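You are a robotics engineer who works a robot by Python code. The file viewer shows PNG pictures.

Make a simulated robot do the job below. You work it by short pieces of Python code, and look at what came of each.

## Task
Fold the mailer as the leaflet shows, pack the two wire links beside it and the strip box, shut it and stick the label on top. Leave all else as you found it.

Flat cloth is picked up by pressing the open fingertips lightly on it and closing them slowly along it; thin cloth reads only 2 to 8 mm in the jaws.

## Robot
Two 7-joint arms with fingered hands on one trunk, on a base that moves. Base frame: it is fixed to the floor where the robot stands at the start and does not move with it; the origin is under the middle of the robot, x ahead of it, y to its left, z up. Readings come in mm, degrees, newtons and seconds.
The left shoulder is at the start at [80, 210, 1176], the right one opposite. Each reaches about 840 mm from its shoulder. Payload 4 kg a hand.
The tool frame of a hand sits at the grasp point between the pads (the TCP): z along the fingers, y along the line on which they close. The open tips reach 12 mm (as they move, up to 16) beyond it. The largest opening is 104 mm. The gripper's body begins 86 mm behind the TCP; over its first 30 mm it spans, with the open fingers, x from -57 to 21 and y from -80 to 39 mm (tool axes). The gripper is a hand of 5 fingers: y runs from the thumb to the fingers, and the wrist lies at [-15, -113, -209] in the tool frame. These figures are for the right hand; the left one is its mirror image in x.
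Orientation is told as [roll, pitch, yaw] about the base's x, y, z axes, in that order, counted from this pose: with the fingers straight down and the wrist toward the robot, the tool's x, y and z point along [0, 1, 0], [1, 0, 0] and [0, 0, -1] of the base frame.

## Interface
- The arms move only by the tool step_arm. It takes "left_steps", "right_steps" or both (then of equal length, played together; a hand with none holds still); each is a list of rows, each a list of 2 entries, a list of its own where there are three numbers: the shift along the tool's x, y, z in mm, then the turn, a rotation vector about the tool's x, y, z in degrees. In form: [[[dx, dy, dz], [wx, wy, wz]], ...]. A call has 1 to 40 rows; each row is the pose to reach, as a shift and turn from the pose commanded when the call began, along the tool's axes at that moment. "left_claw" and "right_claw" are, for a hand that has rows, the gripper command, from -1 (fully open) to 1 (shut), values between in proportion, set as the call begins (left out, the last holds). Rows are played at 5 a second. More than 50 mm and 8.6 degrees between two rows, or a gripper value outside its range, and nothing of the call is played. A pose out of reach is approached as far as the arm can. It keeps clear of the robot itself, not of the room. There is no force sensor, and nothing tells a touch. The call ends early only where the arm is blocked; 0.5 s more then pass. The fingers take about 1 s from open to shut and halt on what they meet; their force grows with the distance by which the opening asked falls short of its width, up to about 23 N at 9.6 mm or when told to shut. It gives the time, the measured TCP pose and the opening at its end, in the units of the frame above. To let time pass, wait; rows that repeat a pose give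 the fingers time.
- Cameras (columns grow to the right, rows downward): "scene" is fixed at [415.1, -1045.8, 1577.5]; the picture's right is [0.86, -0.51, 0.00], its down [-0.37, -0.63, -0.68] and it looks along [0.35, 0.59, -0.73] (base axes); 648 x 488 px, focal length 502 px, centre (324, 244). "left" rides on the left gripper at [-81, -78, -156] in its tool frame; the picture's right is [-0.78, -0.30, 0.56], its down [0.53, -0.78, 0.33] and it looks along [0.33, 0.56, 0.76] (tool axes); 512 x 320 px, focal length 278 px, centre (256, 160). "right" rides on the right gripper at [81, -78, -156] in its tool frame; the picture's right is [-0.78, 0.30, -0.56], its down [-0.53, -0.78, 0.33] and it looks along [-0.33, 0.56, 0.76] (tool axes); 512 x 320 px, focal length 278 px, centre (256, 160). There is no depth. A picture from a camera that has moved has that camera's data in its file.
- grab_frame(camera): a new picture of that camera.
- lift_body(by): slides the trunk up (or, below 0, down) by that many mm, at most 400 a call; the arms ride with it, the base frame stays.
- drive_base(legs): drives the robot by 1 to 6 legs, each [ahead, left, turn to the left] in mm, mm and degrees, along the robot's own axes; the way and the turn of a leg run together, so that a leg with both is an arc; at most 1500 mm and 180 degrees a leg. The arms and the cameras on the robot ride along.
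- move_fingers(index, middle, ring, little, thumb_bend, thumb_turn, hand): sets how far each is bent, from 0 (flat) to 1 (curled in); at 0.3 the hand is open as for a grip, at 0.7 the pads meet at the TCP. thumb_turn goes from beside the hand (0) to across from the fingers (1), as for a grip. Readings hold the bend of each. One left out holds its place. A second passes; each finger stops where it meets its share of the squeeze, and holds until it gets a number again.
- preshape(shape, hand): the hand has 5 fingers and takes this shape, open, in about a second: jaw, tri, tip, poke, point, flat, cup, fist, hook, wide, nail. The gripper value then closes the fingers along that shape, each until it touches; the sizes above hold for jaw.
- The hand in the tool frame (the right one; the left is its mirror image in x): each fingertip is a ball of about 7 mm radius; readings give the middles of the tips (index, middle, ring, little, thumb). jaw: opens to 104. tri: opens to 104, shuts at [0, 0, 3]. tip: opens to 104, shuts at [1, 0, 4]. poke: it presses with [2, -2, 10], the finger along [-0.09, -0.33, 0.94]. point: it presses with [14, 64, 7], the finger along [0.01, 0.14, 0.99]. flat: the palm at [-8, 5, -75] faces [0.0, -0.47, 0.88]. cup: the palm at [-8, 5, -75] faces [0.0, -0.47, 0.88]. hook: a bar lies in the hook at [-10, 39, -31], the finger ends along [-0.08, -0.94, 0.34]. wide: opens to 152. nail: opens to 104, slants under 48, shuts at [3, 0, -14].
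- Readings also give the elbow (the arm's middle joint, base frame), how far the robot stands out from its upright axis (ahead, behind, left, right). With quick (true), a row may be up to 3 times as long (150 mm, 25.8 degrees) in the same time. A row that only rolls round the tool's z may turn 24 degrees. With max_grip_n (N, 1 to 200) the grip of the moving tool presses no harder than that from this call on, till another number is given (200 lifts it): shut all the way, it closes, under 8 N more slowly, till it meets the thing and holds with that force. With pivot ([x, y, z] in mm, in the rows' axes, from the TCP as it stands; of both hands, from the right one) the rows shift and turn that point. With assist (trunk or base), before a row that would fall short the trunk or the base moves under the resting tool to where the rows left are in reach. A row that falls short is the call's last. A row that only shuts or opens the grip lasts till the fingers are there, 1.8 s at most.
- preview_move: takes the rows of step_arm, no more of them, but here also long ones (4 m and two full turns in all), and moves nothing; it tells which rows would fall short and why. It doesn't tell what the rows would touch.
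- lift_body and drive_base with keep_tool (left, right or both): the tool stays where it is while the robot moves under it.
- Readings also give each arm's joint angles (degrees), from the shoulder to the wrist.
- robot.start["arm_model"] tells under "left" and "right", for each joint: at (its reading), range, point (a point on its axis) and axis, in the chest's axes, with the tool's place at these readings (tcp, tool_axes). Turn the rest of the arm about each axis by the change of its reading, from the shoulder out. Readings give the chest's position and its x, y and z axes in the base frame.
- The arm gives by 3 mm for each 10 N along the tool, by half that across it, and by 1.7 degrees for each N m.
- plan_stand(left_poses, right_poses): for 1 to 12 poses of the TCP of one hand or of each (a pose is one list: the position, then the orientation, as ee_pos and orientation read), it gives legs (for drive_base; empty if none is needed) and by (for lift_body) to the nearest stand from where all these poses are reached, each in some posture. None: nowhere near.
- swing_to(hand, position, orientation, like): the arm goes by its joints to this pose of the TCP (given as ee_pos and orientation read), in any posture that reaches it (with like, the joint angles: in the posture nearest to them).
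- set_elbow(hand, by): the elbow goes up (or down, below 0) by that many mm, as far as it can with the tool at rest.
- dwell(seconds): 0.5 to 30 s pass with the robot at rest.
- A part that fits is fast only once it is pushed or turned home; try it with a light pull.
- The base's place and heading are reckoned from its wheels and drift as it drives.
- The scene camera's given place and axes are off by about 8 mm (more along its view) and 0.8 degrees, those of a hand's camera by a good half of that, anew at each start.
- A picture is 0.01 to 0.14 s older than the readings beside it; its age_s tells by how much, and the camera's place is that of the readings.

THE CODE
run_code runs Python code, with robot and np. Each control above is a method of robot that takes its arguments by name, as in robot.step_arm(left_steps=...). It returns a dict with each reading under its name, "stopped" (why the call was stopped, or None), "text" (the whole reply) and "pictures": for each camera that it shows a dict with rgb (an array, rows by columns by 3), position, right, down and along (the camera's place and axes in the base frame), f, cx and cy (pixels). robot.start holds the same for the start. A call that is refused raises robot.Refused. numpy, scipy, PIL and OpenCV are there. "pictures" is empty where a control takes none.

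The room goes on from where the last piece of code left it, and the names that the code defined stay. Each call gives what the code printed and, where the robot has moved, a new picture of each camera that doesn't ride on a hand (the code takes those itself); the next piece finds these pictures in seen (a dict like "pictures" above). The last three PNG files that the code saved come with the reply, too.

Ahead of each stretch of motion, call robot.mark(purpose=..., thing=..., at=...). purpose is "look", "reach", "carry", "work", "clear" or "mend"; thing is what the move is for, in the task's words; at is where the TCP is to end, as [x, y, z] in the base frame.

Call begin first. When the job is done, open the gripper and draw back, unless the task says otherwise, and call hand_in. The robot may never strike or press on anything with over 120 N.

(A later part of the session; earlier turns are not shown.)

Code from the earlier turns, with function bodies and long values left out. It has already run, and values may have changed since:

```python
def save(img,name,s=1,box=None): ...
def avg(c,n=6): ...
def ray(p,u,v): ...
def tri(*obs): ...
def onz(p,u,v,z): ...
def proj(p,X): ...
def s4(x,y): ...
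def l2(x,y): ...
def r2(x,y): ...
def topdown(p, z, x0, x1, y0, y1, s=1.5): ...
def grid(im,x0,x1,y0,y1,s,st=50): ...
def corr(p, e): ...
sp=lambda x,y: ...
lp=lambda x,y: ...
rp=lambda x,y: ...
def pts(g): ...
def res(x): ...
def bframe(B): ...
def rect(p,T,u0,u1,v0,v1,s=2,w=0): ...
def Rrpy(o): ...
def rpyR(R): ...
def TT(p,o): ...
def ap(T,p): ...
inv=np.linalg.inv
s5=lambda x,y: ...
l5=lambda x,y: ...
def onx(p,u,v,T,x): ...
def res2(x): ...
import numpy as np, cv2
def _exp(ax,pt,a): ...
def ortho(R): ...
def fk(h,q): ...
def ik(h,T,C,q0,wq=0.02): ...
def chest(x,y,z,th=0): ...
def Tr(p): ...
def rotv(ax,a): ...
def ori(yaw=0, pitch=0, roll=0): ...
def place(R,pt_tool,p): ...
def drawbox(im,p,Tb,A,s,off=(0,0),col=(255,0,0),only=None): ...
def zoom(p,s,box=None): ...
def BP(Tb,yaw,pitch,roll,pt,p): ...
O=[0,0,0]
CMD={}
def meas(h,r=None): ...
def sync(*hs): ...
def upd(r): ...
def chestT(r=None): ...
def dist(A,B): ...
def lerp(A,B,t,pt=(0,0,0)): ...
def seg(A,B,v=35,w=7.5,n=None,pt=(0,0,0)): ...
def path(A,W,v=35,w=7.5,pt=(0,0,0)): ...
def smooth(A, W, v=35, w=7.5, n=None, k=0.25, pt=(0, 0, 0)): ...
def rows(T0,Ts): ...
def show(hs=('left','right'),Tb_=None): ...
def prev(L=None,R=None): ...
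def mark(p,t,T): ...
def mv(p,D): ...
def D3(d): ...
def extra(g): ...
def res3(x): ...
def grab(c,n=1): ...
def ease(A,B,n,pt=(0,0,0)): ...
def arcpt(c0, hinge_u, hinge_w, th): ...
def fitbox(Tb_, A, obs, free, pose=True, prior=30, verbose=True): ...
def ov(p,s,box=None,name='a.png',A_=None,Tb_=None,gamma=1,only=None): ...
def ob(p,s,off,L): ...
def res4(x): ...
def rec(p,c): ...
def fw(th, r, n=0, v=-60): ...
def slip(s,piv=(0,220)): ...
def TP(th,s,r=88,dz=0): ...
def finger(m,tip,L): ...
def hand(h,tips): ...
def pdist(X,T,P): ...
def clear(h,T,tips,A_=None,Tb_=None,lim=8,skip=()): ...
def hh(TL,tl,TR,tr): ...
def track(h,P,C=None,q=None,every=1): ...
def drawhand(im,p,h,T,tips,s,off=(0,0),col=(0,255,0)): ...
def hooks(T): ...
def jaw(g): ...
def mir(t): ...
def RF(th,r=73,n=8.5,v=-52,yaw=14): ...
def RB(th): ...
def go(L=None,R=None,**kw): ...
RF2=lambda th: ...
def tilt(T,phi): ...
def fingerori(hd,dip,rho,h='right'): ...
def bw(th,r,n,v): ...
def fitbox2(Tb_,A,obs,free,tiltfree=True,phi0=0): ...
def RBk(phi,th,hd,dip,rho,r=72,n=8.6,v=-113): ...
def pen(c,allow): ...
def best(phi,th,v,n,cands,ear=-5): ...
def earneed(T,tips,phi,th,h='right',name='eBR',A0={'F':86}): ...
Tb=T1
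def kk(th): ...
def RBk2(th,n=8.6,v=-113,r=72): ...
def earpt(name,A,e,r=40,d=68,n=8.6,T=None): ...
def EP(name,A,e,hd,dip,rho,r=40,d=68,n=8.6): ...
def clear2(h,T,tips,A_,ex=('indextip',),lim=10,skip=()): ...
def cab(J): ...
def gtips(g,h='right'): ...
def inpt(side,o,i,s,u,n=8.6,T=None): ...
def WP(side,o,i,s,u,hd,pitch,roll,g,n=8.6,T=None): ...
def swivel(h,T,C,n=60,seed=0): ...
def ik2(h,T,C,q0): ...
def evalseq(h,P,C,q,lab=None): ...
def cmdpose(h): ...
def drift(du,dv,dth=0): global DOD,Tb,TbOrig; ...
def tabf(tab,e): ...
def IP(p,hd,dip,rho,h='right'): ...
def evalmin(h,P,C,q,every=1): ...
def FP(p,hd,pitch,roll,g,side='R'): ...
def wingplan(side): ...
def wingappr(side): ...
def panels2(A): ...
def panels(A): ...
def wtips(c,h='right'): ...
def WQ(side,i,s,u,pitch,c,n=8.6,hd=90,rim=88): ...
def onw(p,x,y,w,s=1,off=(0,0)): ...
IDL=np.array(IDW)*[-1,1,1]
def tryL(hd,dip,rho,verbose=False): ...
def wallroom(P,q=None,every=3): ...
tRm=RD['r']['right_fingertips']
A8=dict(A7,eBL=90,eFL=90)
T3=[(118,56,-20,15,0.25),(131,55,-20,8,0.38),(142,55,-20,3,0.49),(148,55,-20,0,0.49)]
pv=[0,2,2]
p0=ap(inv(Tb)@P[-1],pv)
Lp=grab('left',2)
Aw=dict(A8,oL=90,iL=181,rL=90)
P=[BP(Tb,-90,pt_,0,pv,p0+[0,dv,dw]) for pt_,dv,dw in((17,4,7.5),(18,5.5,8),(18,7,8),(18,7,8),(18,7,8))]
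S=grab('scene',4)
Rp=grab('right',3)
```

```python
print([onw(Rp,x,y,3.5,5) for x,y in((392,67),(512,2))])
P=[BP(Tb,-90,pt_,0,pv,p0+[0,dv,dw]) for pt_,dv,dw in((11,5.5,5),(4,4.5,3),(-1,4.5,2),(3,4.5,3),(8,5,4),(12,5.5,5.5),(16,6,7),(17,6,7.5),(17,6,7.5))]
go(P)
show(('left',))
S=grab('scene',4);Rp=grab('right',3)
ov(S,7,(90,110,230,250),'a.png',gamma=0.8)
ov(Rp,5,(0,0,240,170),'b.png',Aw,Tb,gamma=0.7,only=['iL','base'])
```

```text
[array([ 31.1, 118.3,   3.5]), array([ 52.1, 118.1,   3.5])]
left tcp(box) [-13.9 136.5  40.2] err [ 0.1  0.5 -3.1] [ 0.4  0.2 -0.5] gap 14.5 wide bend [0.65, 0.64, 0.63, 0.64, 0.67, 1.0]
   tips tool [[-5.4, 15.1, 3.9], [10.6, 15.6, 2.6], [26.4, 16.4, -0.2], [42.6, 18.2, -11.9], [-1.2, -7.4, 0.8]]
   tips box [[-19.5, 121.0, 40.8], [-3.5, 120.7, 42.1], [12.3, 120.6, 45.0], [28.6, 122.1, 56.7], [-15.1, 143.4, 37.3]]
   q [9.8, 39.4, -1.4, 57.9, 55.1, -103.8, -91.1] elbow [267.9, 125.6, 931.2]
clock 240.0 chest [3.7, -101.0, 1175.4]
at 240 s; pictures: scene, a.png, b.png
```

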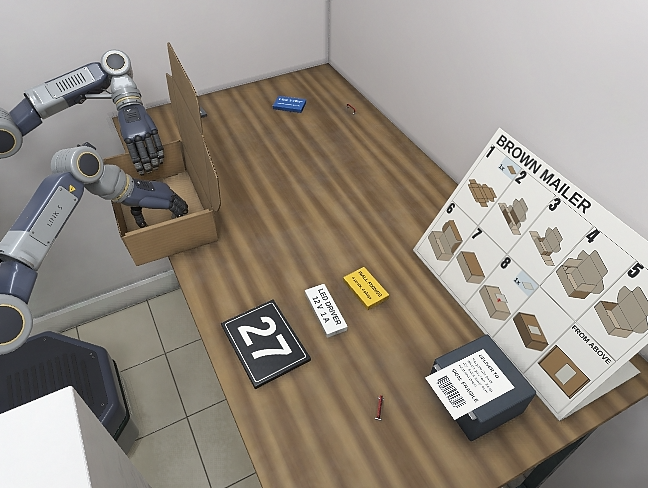

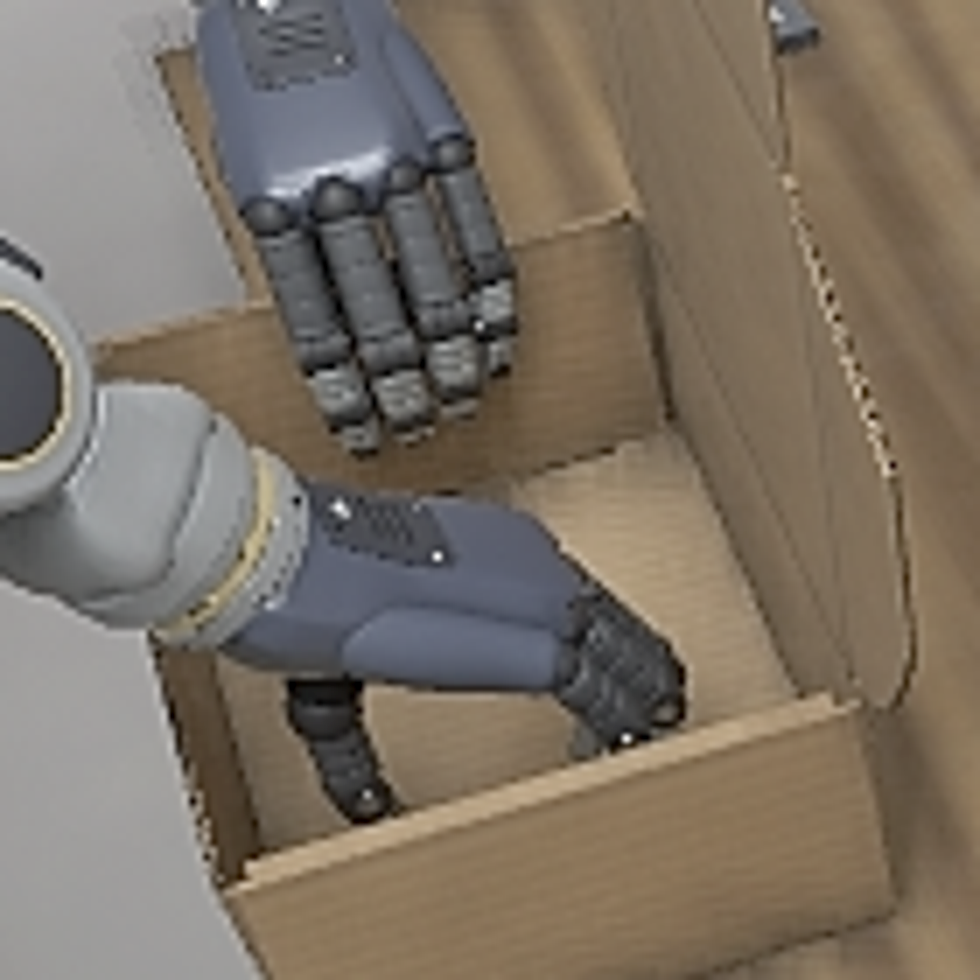

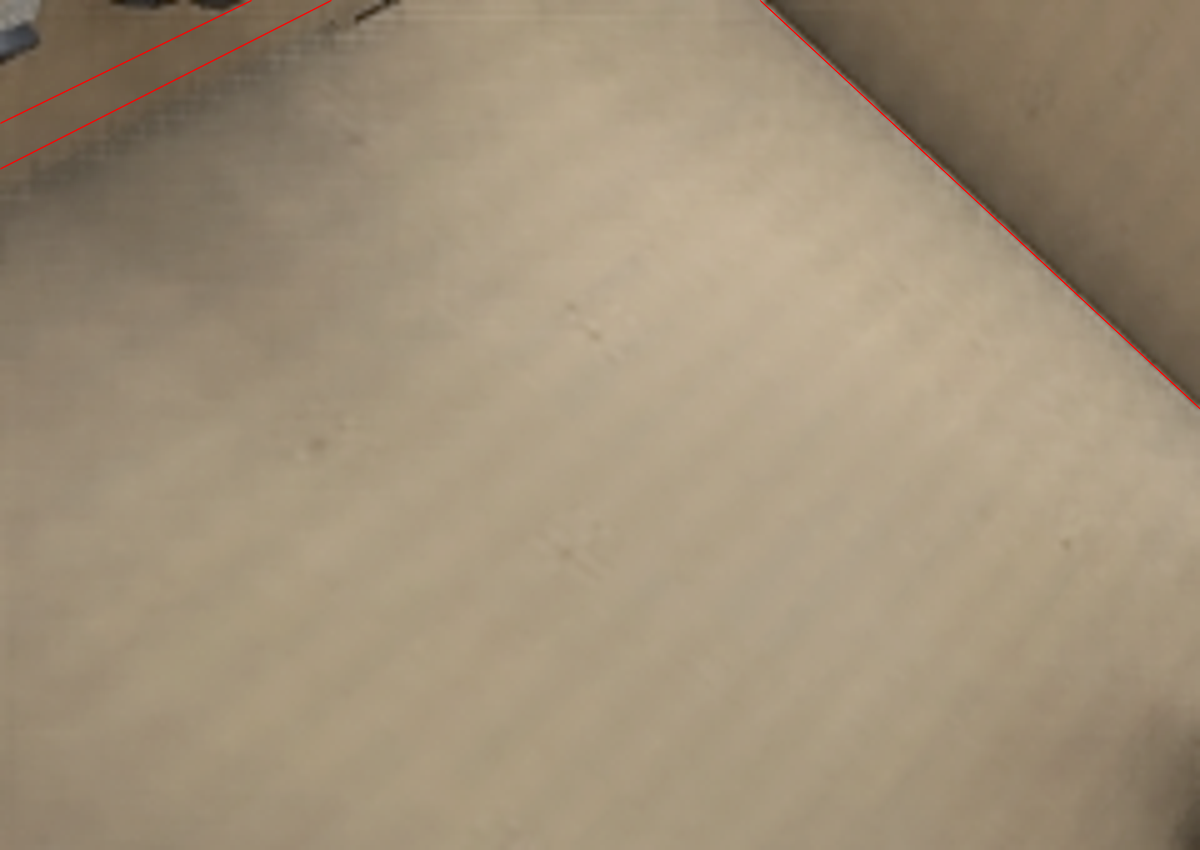

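```python
print([onw(Rp,x,y,3.5,5) for x,y in((355,20),(395,1))])
P=[BP(Tb,-90,pt_,0,pv,p0+[0,dv,dw]) for pt_,dv,dw in((11,5.5,5),(4,5,3),(-1,5,2.5),(3,5,3.5),(8,5.5,5),(12,6,6.5),(16,6.5,8),(17,6.5,8.5),(17,6.5,8.5))]
go(P)
show(('left',))
S=grab('scene',6);Rp=grab('right',3)
ov(S,12,(140,150,200,200),'a.png',gamma=0.8)
ov(Rp,8,(0,0,120,70),'b.png',Aw,Tb,gamma=0.7,only=['iL','base'])
```

```text
[array([ 32.8, 124.7,   3.5]), array([ 39.2, 124.4,   3.5])]
left tcp(box) [-13.3 136.7  41.8] err [ 0.7  0.2 -2.5] [ 1.   0.1 -0.7] gap 10.3 wide bend [0.67, 0.66, 0.65, 0.64, 0.68, 1.0]
   tips tool [[-5.3, 12.4, 4.2], [11.1, 13.5, 3.9], [25.8, 13.6, 0.5], [43.1, 16.5, -11.3], [-0.3, -6.7, 0.5]]
   tips box [[-18.8, 123.7, 41.2], [-2.4, 122.5, 41.8], [12.3, 123.1, 45.0], [29.6, 123.4, 57.1], [-13.6, 143.0, 39.5]]
   q [9.8, 39.5, -1.7, 58.3, 54.8, -103.9, -90.8] elbow [267.9, 125.6, 931.2]
clock 242.3 chest [3.8, -101.3, 1175.4]
at 242 s; pictures: scene, a.png, b.png
```

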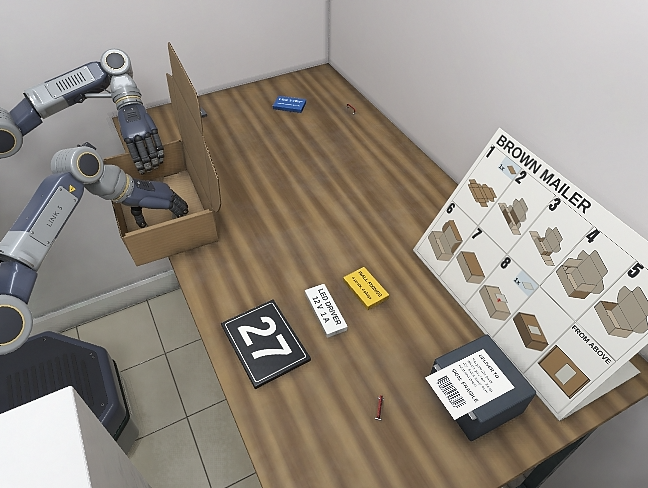

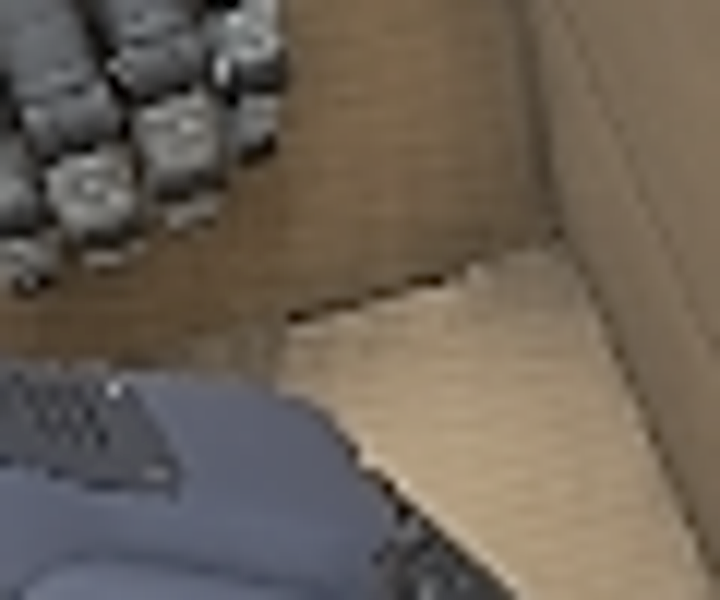

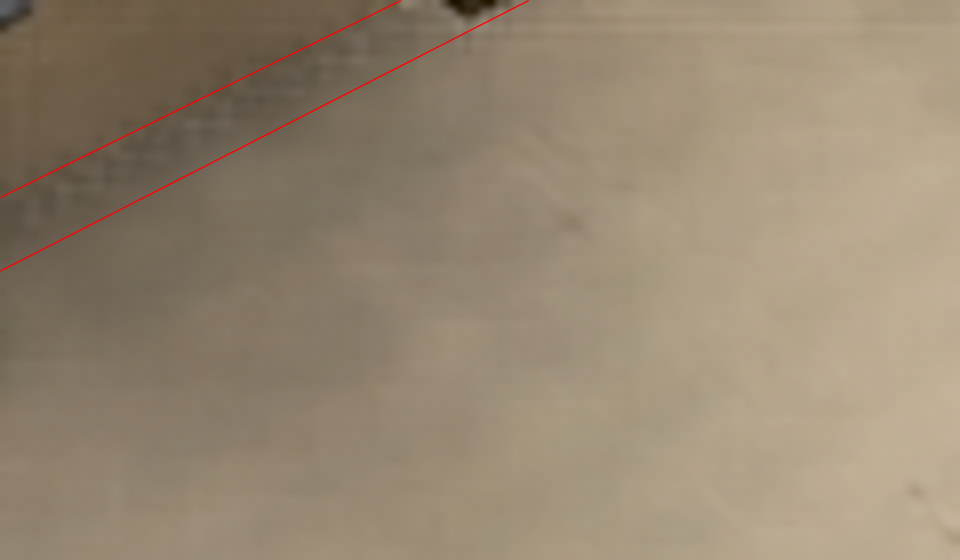

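```python
P=[BP(Tb,-90,pt_,0,pv,p0+[0,dv,dw]) for pt_,dv,dw in((11,6,5),(6,5.5,2),(2,5.5,0),(2,5.5,0))]
go(P)
show(('left',))
T=BP(Tb,-90,2,0,O,[-14,132,42])
mark('clear','left side wall',T)
go([lerp(CMD['left'],T,0.5),T,T],None,lc=0.5)
show(('left',))
S=grab('scene',6);Rp=grab('right',3);Lp=grab('left',3)
ov(S,12,(140,150,200,200),'a.png',gamma=0.8)
ov(Rp,8,(0,0,120,70),'b.png',Aw,Tb,gamma=0.7,only=['iL','base'])
ov(Lp,2.5,None,'c.png',Aw,Tb)
```

```text
left tcp(box) [-13.3 135.3  38.6] err [0.7 0.2 2.2] [-0.1 -0.4 -0.1] gap 10.3 wide bend [0.67, 0.66, 0.66, 0.67, 0.68, 1.0]
   tips tool [[-5.7, 11.7, 4.0], [11.4, 13.4, 3.3], [26.4, 13.7, -0.1], [41.6, 13.6, -12.9], [-0.3, -6.7, 0.5]]
   tips box [[-19.0, 123.4, 35.0], [-1.9, 121.8, 35.9], [13.1, 121.6, 39.4], [28.2, 122.1, 52.3], [-13.6, 142.0, 37.9]]
   q [7.4, 39.6, -7.3, 64.8, 45.0, -102.7, -83.8] elbow [265.7, 118.7, 933.5]
clock 243.1 chest [3.0, -101.7, 1176.3]
left tcp(box) [-15.1 132.3  42.1] err [-1.1  0.3  0.1] [ 0.1 -0.  -0.1] gap 38.0 wide bend [0.56, 0.56, 0.56, 0.56, 0.55, 1.0]
   tips tool [[-6.7, 25.7, 4.1], [11.2, 25.9, 3.8], [26.9, 26.3, 0.5], [41.9, 27.8, -13.0], [-1.1, -27.8, 2.3]]
   tips box [[-21.9, 106.5, 38.9], [-4.0, 106.3, 39.2], [11.7, 105.9, 42.5], [26.7, 104.9, 56.0], [-16.2, 160.0, 38.9]]
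   q [6.9, 39.6, -7.4, 65.3, 45.0, -103.0, -82.8] elbow [268.0, 115.9, 935.0]
clock 244.3 chest [3.3, -102.0, 1176.2]
at 244 s; pictures: scene, a.png, b.png, c.png
```

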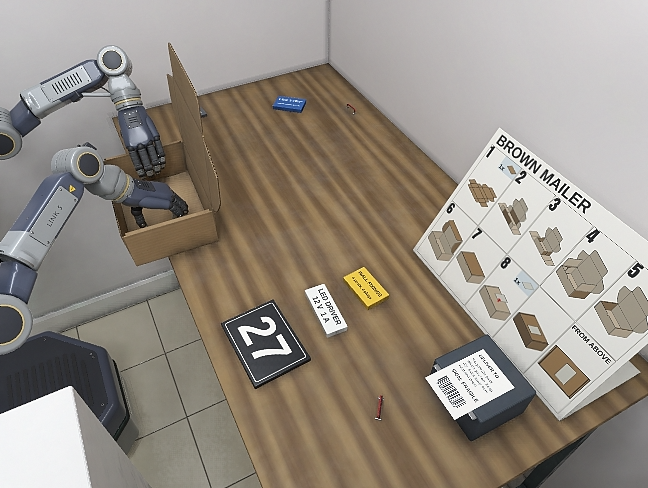

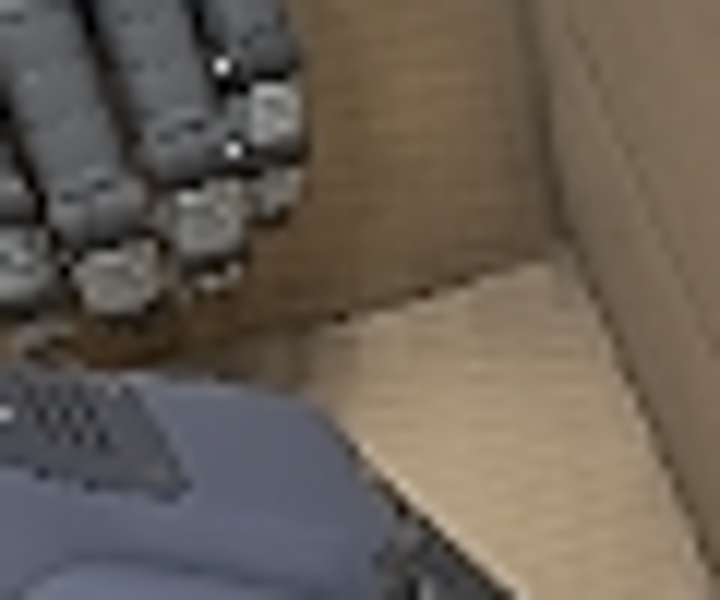

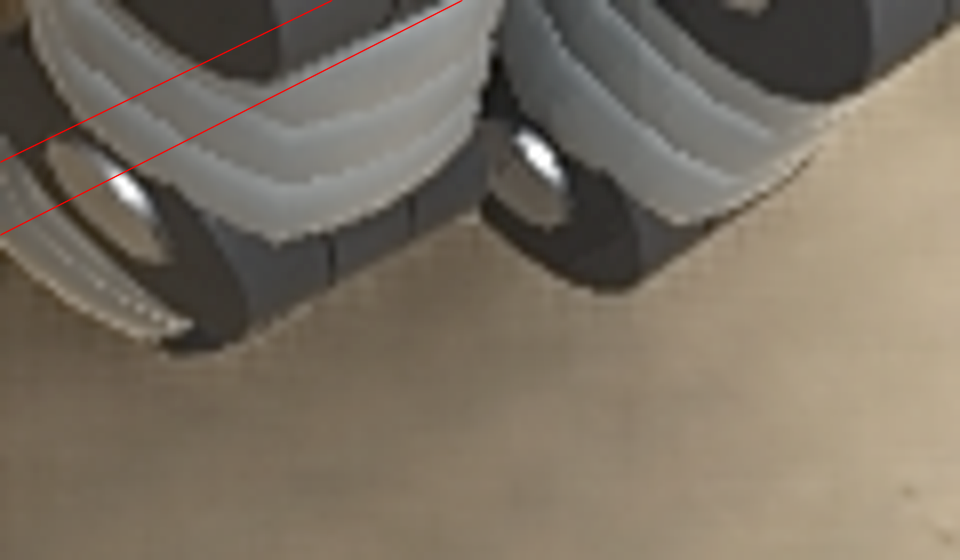

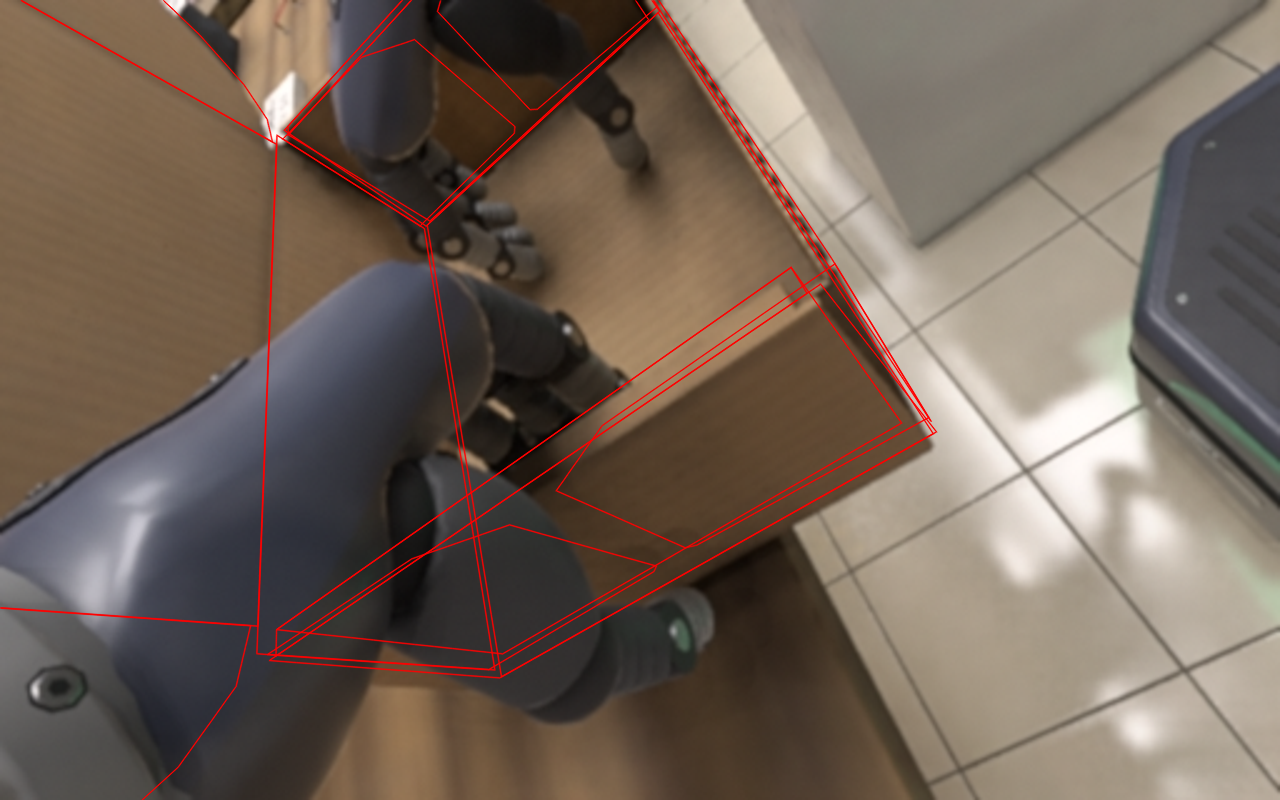

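```python
Rp=grab('right',6);S=grab('scene',8);Lp=grab('left',4)
A9=dict(A8,oL=90,iL=182,rL=92)
ov(Rp,10,(400,100,512,190),'a.png',gamma=0.75)
ov(S,14,(185,180,245,235),'b.png',gamma=0.75)
ov(S,5,(90,30,250,280),'c.png',A9,Tb@Tr([0,3,0]),gamma=0.85)
```

```text
at 244 s; pictures: a.png, b.png, c.png
```

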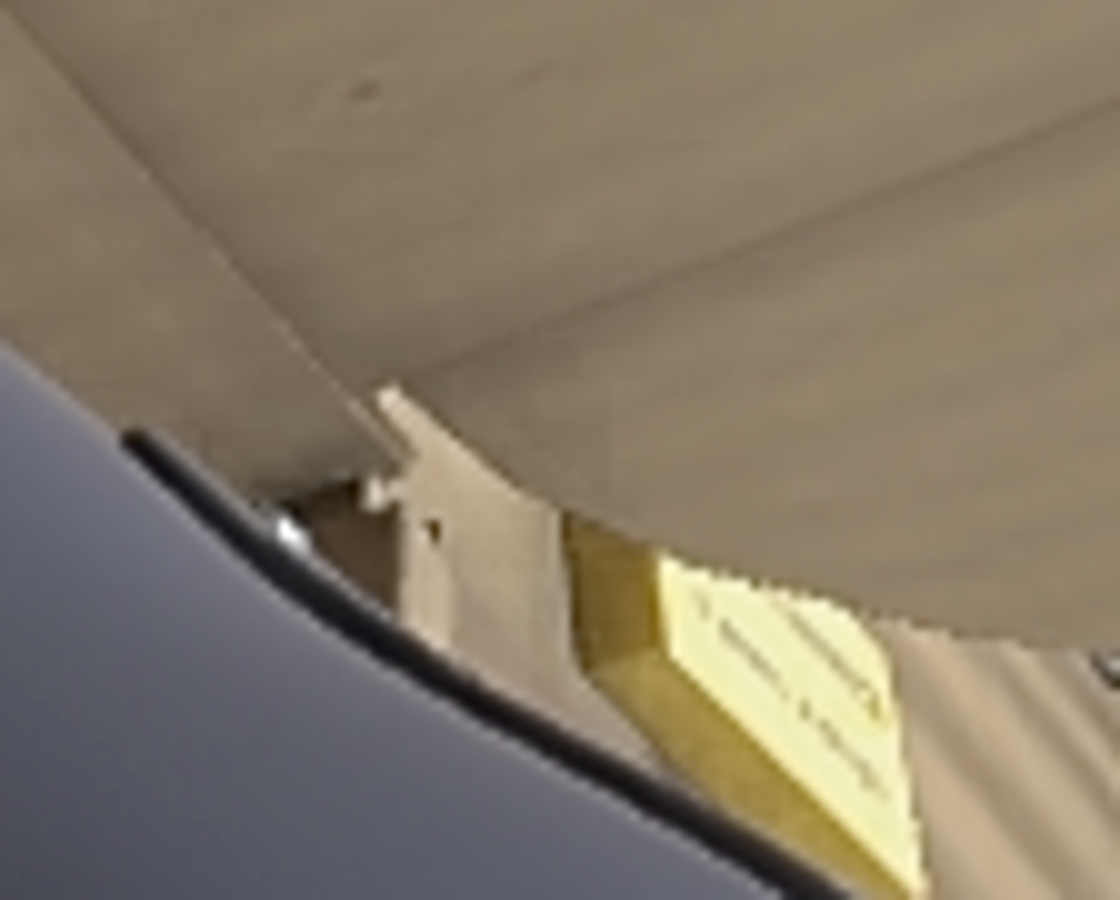

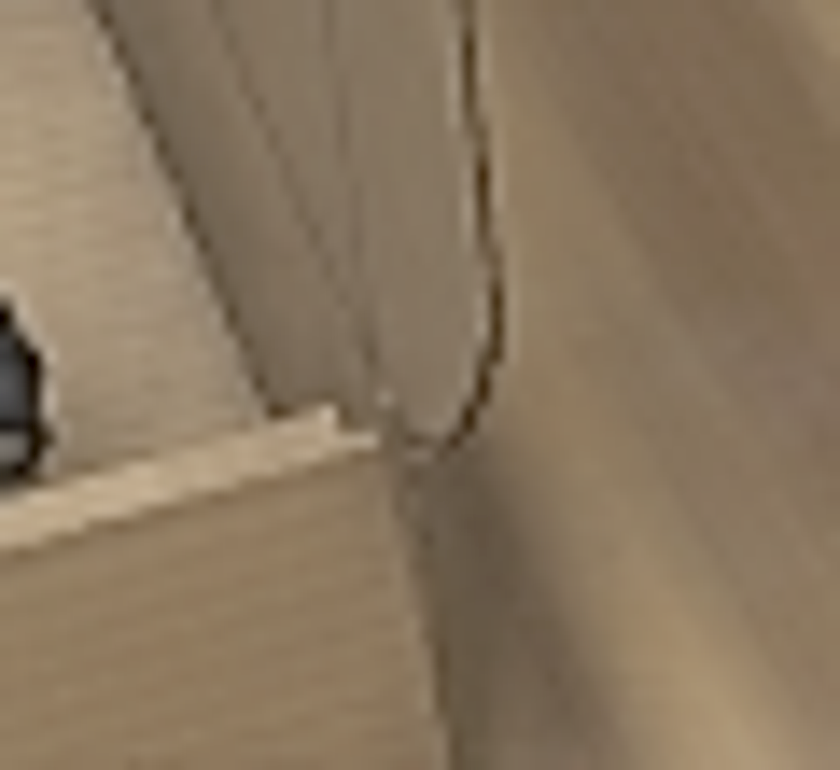

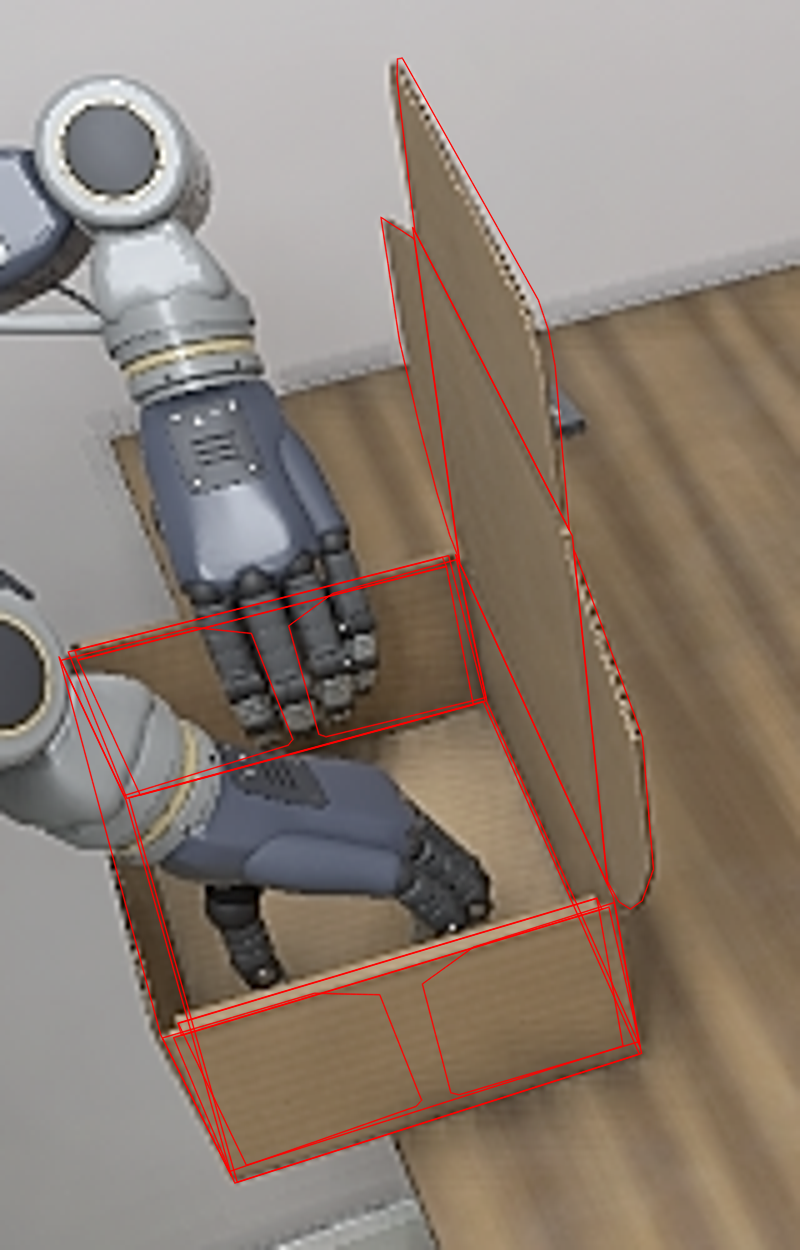

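```python
Tb=Tb@Tr([0,3,0])
A9=dict(A9,B=88.5,lid=-3.0,tuck=0)
def DP(side,A,e,hd,dip,rho,r=47,d=52,n=8.6):
    sv=1 if side=='L' else -1
    Tp=panels(dict(A,**{'d'+side:e}))['d'+side][0];p=ap(Tp,[175+r,sv*(122+d),-n])
    return IP([p[0],-abs(p[1]),p[2]],hd,dip,rho,'left' if side=='L' else 'right')
def needn(side,A,e,hd,dip,rho):
    h='left' if side=='L' else 'right'
    for n in np.arange(8.6,60,1.):
        if 'd'+side not in clear2(h,DP(side,A,e,hd,dip,rho,47,52,n),'wide',dict(A,**{'d'+side:e}),lim=0): return round(float(n),1)
for hd,dip,rho in((45,30,-20),(50,30,-20),(50,22,-20),(55,38,-20),(45,20,-35)):
    tab=[(e,hd,dip,rho,47,52,needn('L',A9,e,hd,dip,rho)) for e in (0,15,30,45,60,90,145)]
    print(hd,dip,rho,[t[-1] for t in tab])
    P=[DP('L',A9,*t) for t in tab];wallroom(P,every=0)
    print('   ',[clear2('left',T,'wide',dict(A9,dL=t[0]),lim=12,skip=('dL',)) for T,t in zip(P,tab)],min(hh(T,'wide',meas('right'),tRm)[0] for T in P))
```

```text
45 30 -20 [37.6, 23.6, 13.6, 8.6, 8.6, 8.6, 8.6]
min elbow, wrist to wall [192.  64.]
    [{}, {}, {}, {}, {}, {}, {}] 45
50 30 -20 [32.6, 19.6, 12.6, 8.6, 8.6, 8.6, 8.6]
min elbow, wrist to wall [182.  53.]
    [{'wallL': ('wrist', 10.9)}, {'wallL': ('wrist', 6.6)}, {'wallL': ('wrist', 9.7)}, {}, {}, {}, {}] 58
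50 22 -20 [27.6, 17.6, 11.6, 8.6, 8.6, 8.6, 8.6]
min elbow, wrist to wall [182.  41.]
    [{'wallL': ('wrist', 0.1)}, {'wallL': ('wrist', -3.6)}, {'wallL': ('wrist', -0.5)}, {'wallL': ('wrist', 6.9)}, {}, {}, {'eBL': ('littletip', 11.0), 'oL': ('littletip', 9.6), 'rL': ('littletip', 9.0), 'iL': ('littletip', 9.3)}] 65
55 38 -20 [29.6, 19.6, 10.6, 8.6, 8.6, 8.6, 8.6]
min elbow, wrist to wall [139.  59.]
    [{}, {'wallL': ('wrist', 11.4)}, {}, {}, {}, {}, {}] 65
45 20 -35 [32.6, 20.6, 13.6, 8.6, 8.6, 8.6, 8.6]
min elbow, wrist to wall [186.  51.]
    [{'wallL': ('wrist', 9.5)}, {'wallL': ('wrist', 4.9)}, {'wallL': ('wrist', 7.8)}, {}, {}, {}, {}] 80
at 244 s; pictures: none, as the robot has not moved
```

```python
def dtab(side,A,hs):
    return [(e,hd,34,-20,47,52,needn(side,A,e,hd,34,-20)) for e,hd in hs]
DL=dtab('L',A9,((0,40),(15,42),(30,45),(45,48),(60,50),(90,52),(145,50)));print([t[-1] for t in DL])
W=[BP(Tb,-80,4,0,O,[-14,130,112]),IP([20,-165,150],38,40,-45,'left'),IP([70,-203,148],24,36,-25,'left'),IP([138,-203,140],28,34,-20,'left'),DP('L',A9,0,38,34,-20,47,52,DL[0][-1]+8)]
PA=smooth(CMD['left'],W,v=36,w=8)
for T in PA: print(ap(inv(Tb)@T,IDL).round(0),clear2('left',T,'wide',A9,ex=(),lim=12),hh(T,'wide',meas('right'),tRm))
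es=(0,8,18,31,46,62,78,94,110,124,135,141,142)
PB=[DP('L',A9,*tabf(DL,e)) for e in es]
print([hh(T,'wide',meas('right'),tRm)[0] for T in PB])
q=wallroom(PA+PB,every=4);prev(PA+PB)
```

```text
[42.6, 26.6, 14.6, 8.6, 8.6, 8.6, 8.6]
[-13.  48.  94.] {} (65, 'middletip', 'knuckle')
[ -5.  52. 119.] {} (68, 'indextip', 'palm')
[  1.  59. 130.] {} (77, 'indextip', 'palm')
[  7.  68. 138.] {} (86, 'index', 'cam')
[ 12.  77. 144.] {} (93, 'index', 'cam')
[ 17.  88. 147.] {} (100, 'index', 'cam')
[ 20. 100. 149.] {} (109, 'index', 'cam')
[ 22. 113. 150.] {} (117, 'index', 'cam')
[ 26. 126. 151.] {} (127, 'index', 'cam')
[ 28. 140. 152.] {} (137, 'index', 'cam')
[ 31. 153. 152.] {} (139, 'thumbtip', 'cam')
[ 35. 166. 151.] {} (133, 'thumbtip', 'cam')
[ 40. 178. 151.] {} (125, 'thumbtip', 'cam')
[ 52. 188. 150.] {} (117, 'thumbtip', 'cam')
[ 70. 198. 148.] {} (112, 'thumbtip', 'cam')
[101. 203. 144.] {'dL': ('index', 3.7)} (115, 'thumbtip', 'cam')
[136. 196. 139.] {'dL': ('index', 9.8)} (131, 'thumbtip', 'cam')
[144. 174. 134.] {'dL': ('index', 3.1)} (134, 'thumbtip', 'cam')
[135, 135, 134, 132, 129, 123, 114, 101, 85, 72, 63, 58, 57]
   0 0 [   9.   41.   -9.   71.   48. -104.  -74.] elb [271. 126. 935.] [178. 181.]
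   4 0 [  18.   38.  -14.   83.   53. -102.  -41.] elb [253. 153. 927.] [153. 146.]
   8 0 [  23.   32.  -14.   93.   50. -101.  -12.] elb [226. 159. 912.] [149. 121.]
   12 0 [ 24.  28.  -9.  99.  45. -98.  15.] elb [206. 151. 902.] [158. 108.]
   16 0 [ 19.  36.  -5.  79.  47. -83.  26.] elb [245. 149. 921.] [158.  98.]
   20 0 [ 21.  37.  -5.  77.  54. -93.  16.] elb [246. 157. 923.] [149.  77.]
   24 0 [  22.   32.   -7.   86.   57. -100.   15.] elb [225. 152. 911.] [156.  92.]
   28 0 [ 16.  30.  -9.  88.  55. -94.  20.] elb [221. 137. 907.] [170. 144.]
min elbow, wrist to wall [149.  74.]
left every row is in reach
left fingertips at the last pose, as now bent (base frame): [[533.0, -63.0, 924.0], [533.0, -53.0, 911.0], [534.0, -40.0, 901.0], [541.0, -21.0, 896.0], [483.0, -44.0, 933.0]]
at 244 s; pictures: scene
```

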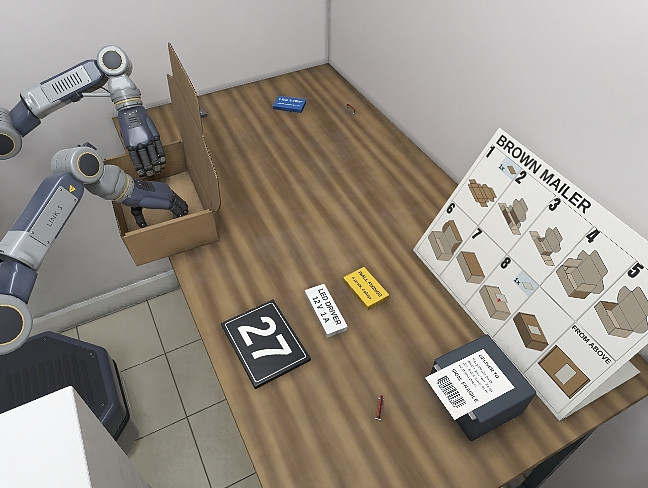

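```python
W=[BP(Tb,-80,4,0,O,[-14,130,112]),IP([20,-168,150],38,40,-45,'left'),IP([70,-210,146],23,36,-25,'left'),IP([140,-209,138],27,34,-20,'left'),DP('L',A9,0,38,34,-20,47,52,DL[0][-1]+8)]
PA=smooth(CMD['left'],W,v=38,w=8.2)
print(min([v[1] for T in PA[:-1] for v in clear2('left',T,'wide',A9,ex=(),lim=30).values()]))
mark('reach','left dust flap',PA[-1])
go(PA,None,lc=-1)
mark('work','left dust flap (fold in)',PB[-1])
go(PB[:6])
show(('left',))
S=grab('scene',4);Lp=grab('left',2)
Aw=dict(A9,dL=62)
ov(S,5,(90,30,250,280),'a.png',Aw,Tb,gamma=0.85)
ov(Lp,2.5,None,'c.png',Aw,Tb)
```

```text
10.1
left tcp(box) [-30.  163.  148.5] err [0.3 0.6 0.3] [ 0.3 -0.3  0.8] gap 152.0 wide bend [0.13, 0.16, 0.13, 0.01, 0.0, 1.0]
   tips tool [[-4.4, 84.0, -15.5], [11.0, 82.9, -12.8], [27.8, 82.0, -17.4], [44.6, 76.0, -35.9], [-0.6, -83.3, -14.9]]
   tips box [[55.1, 158.4, 141.8], [52.1, 166.2, 128.5], [51.2, 180.3, 118.4], [49.0, 205.9, 117.6], [-106.0, 187.5, 176.7]]
   q [6.7, 33.2, 17.0, 84.9, 45.7, -106.5, 8.6] elbow [240.0, 106.4, 915.6]
clock 250.1 chest [3.1, -101.5, 1176.2]
at 251 s; pictures: scene, a.png, c.png
```

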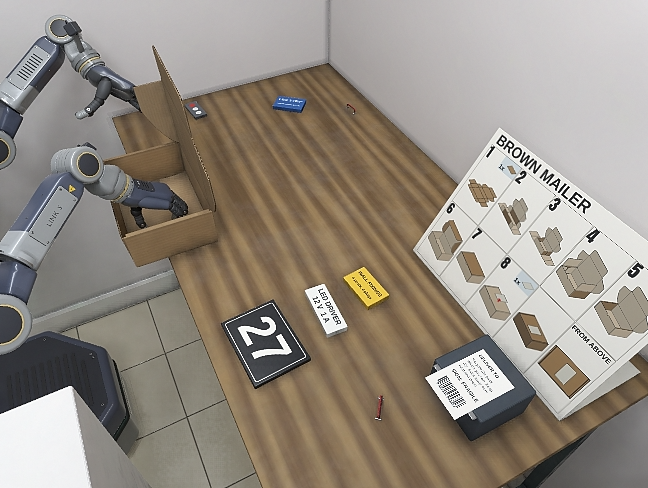

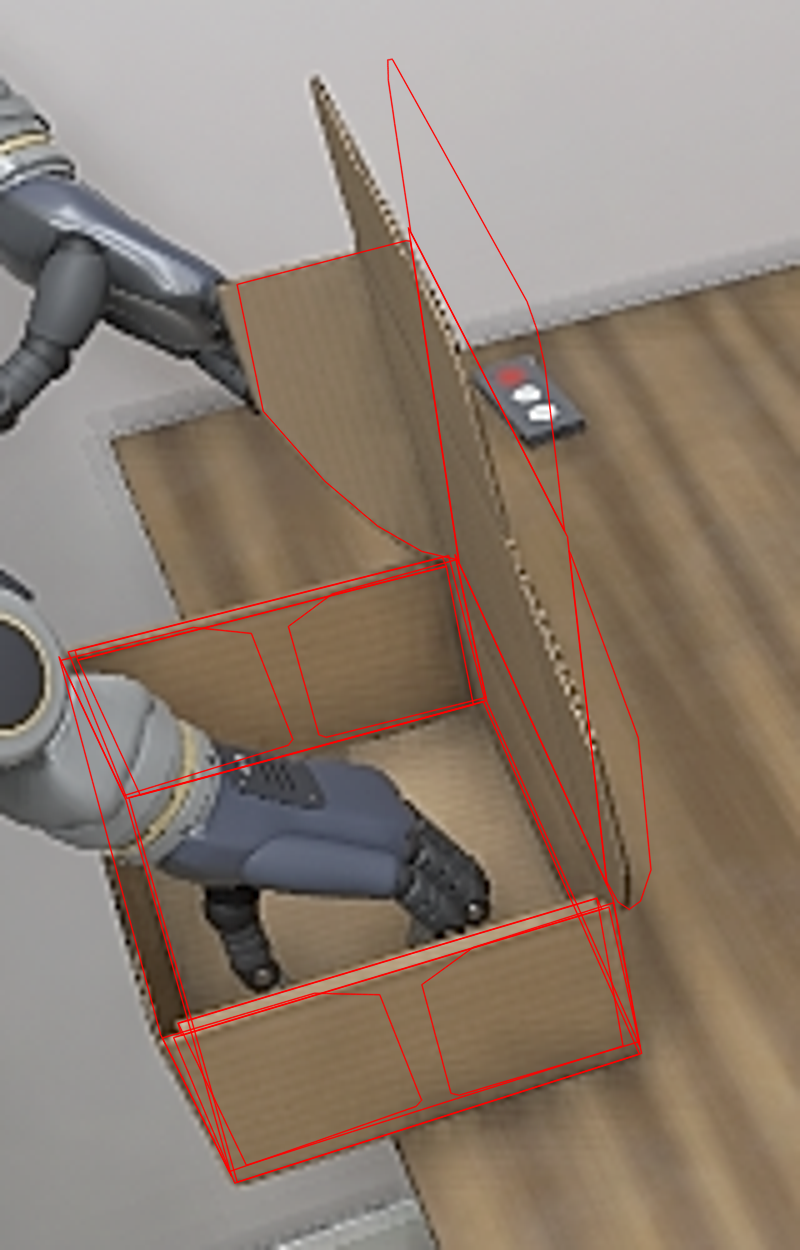

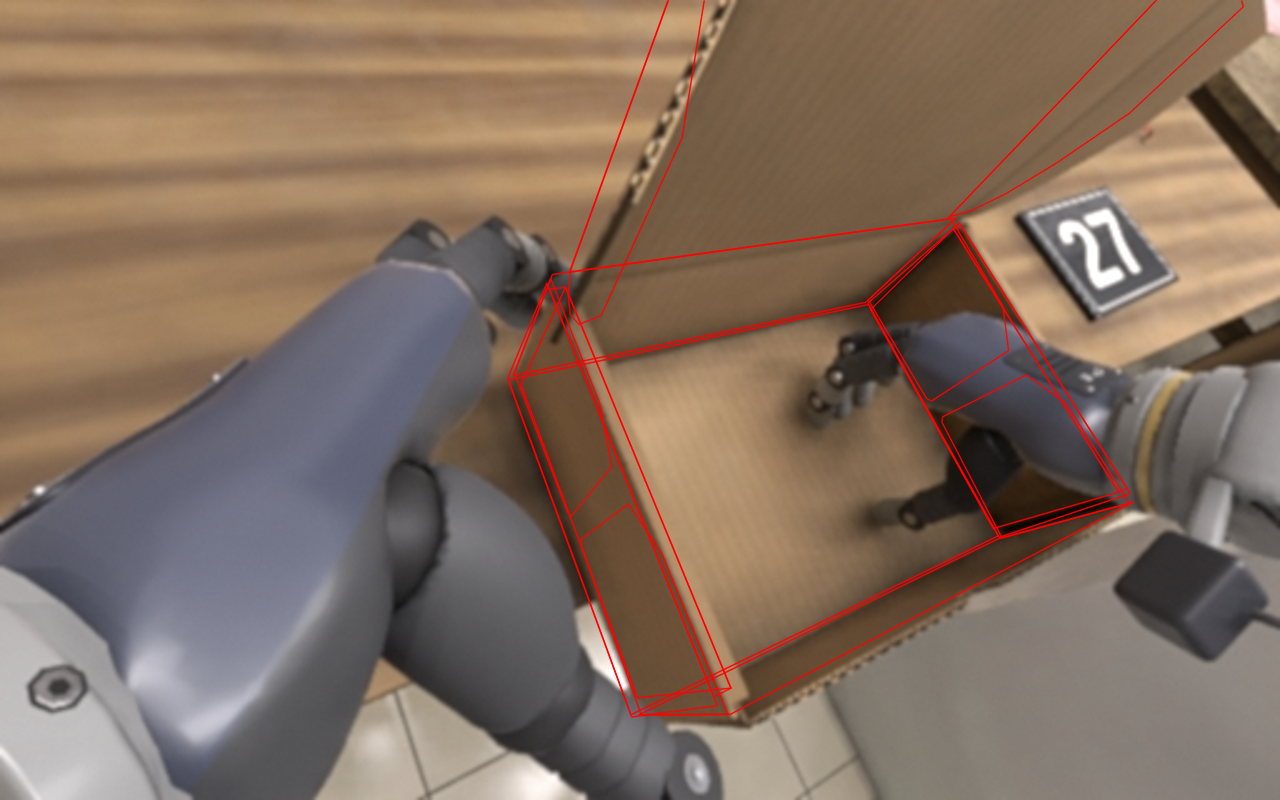

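```python
go(PB[6:])
Sa=grab('scene',2);La=grab('left',2)
PC=[DP('L',A9,*tabf(DL,e)) for e in (130,116,103,92,82,76)]
go(PC)
show(('left',))
S=grab('scene',4);Lp=grab('left',2)
ov(Sa,5,(90,30,250,280),'a.png',dict(A9,dL=138),Tb,gamma=0.85)
ov(S,5,(90,30,250,280),'b.png',dict(A9,dL=92),Tb,gamma=0.85)
ov(Lp,2.5,None,'c.png',dict(A9,dL=92),Tb)
```

```text
left tcp(box) [-36.3 151.6 148. ] err [ 0.4 -1.  -0.7] [0.1 0.1 0. ] gap 152.0 wide bend [0.14, 0.16, 0.13, 0.0, 0.0, 1.0]
   tips tool [[-6.1, 82.4, -15.1], [11.0, 82.9, -12.8], [27.8, 82.0, -17.4], [45.6, 76.4, -36.7], [-0.6, -83.3, -14.9]]
   tips box [[47.1, 143.4, 142.2], [45.7, 152.2, 127.4], [45.1, 166.4, 117.2], [44.3, 193.2, 115.9], [-111.3, 178.5, 176.7]]
   q [5.8, 32.3, 16.4, 85.9, 46.6, -107.1, 9.1] elbow [235.7, 105.1, 913.5]
clock 254.3 chest [3.3, -102.0, 1176.2]
at 254 s; pictures: scene, a.png, b.png, c.png
```

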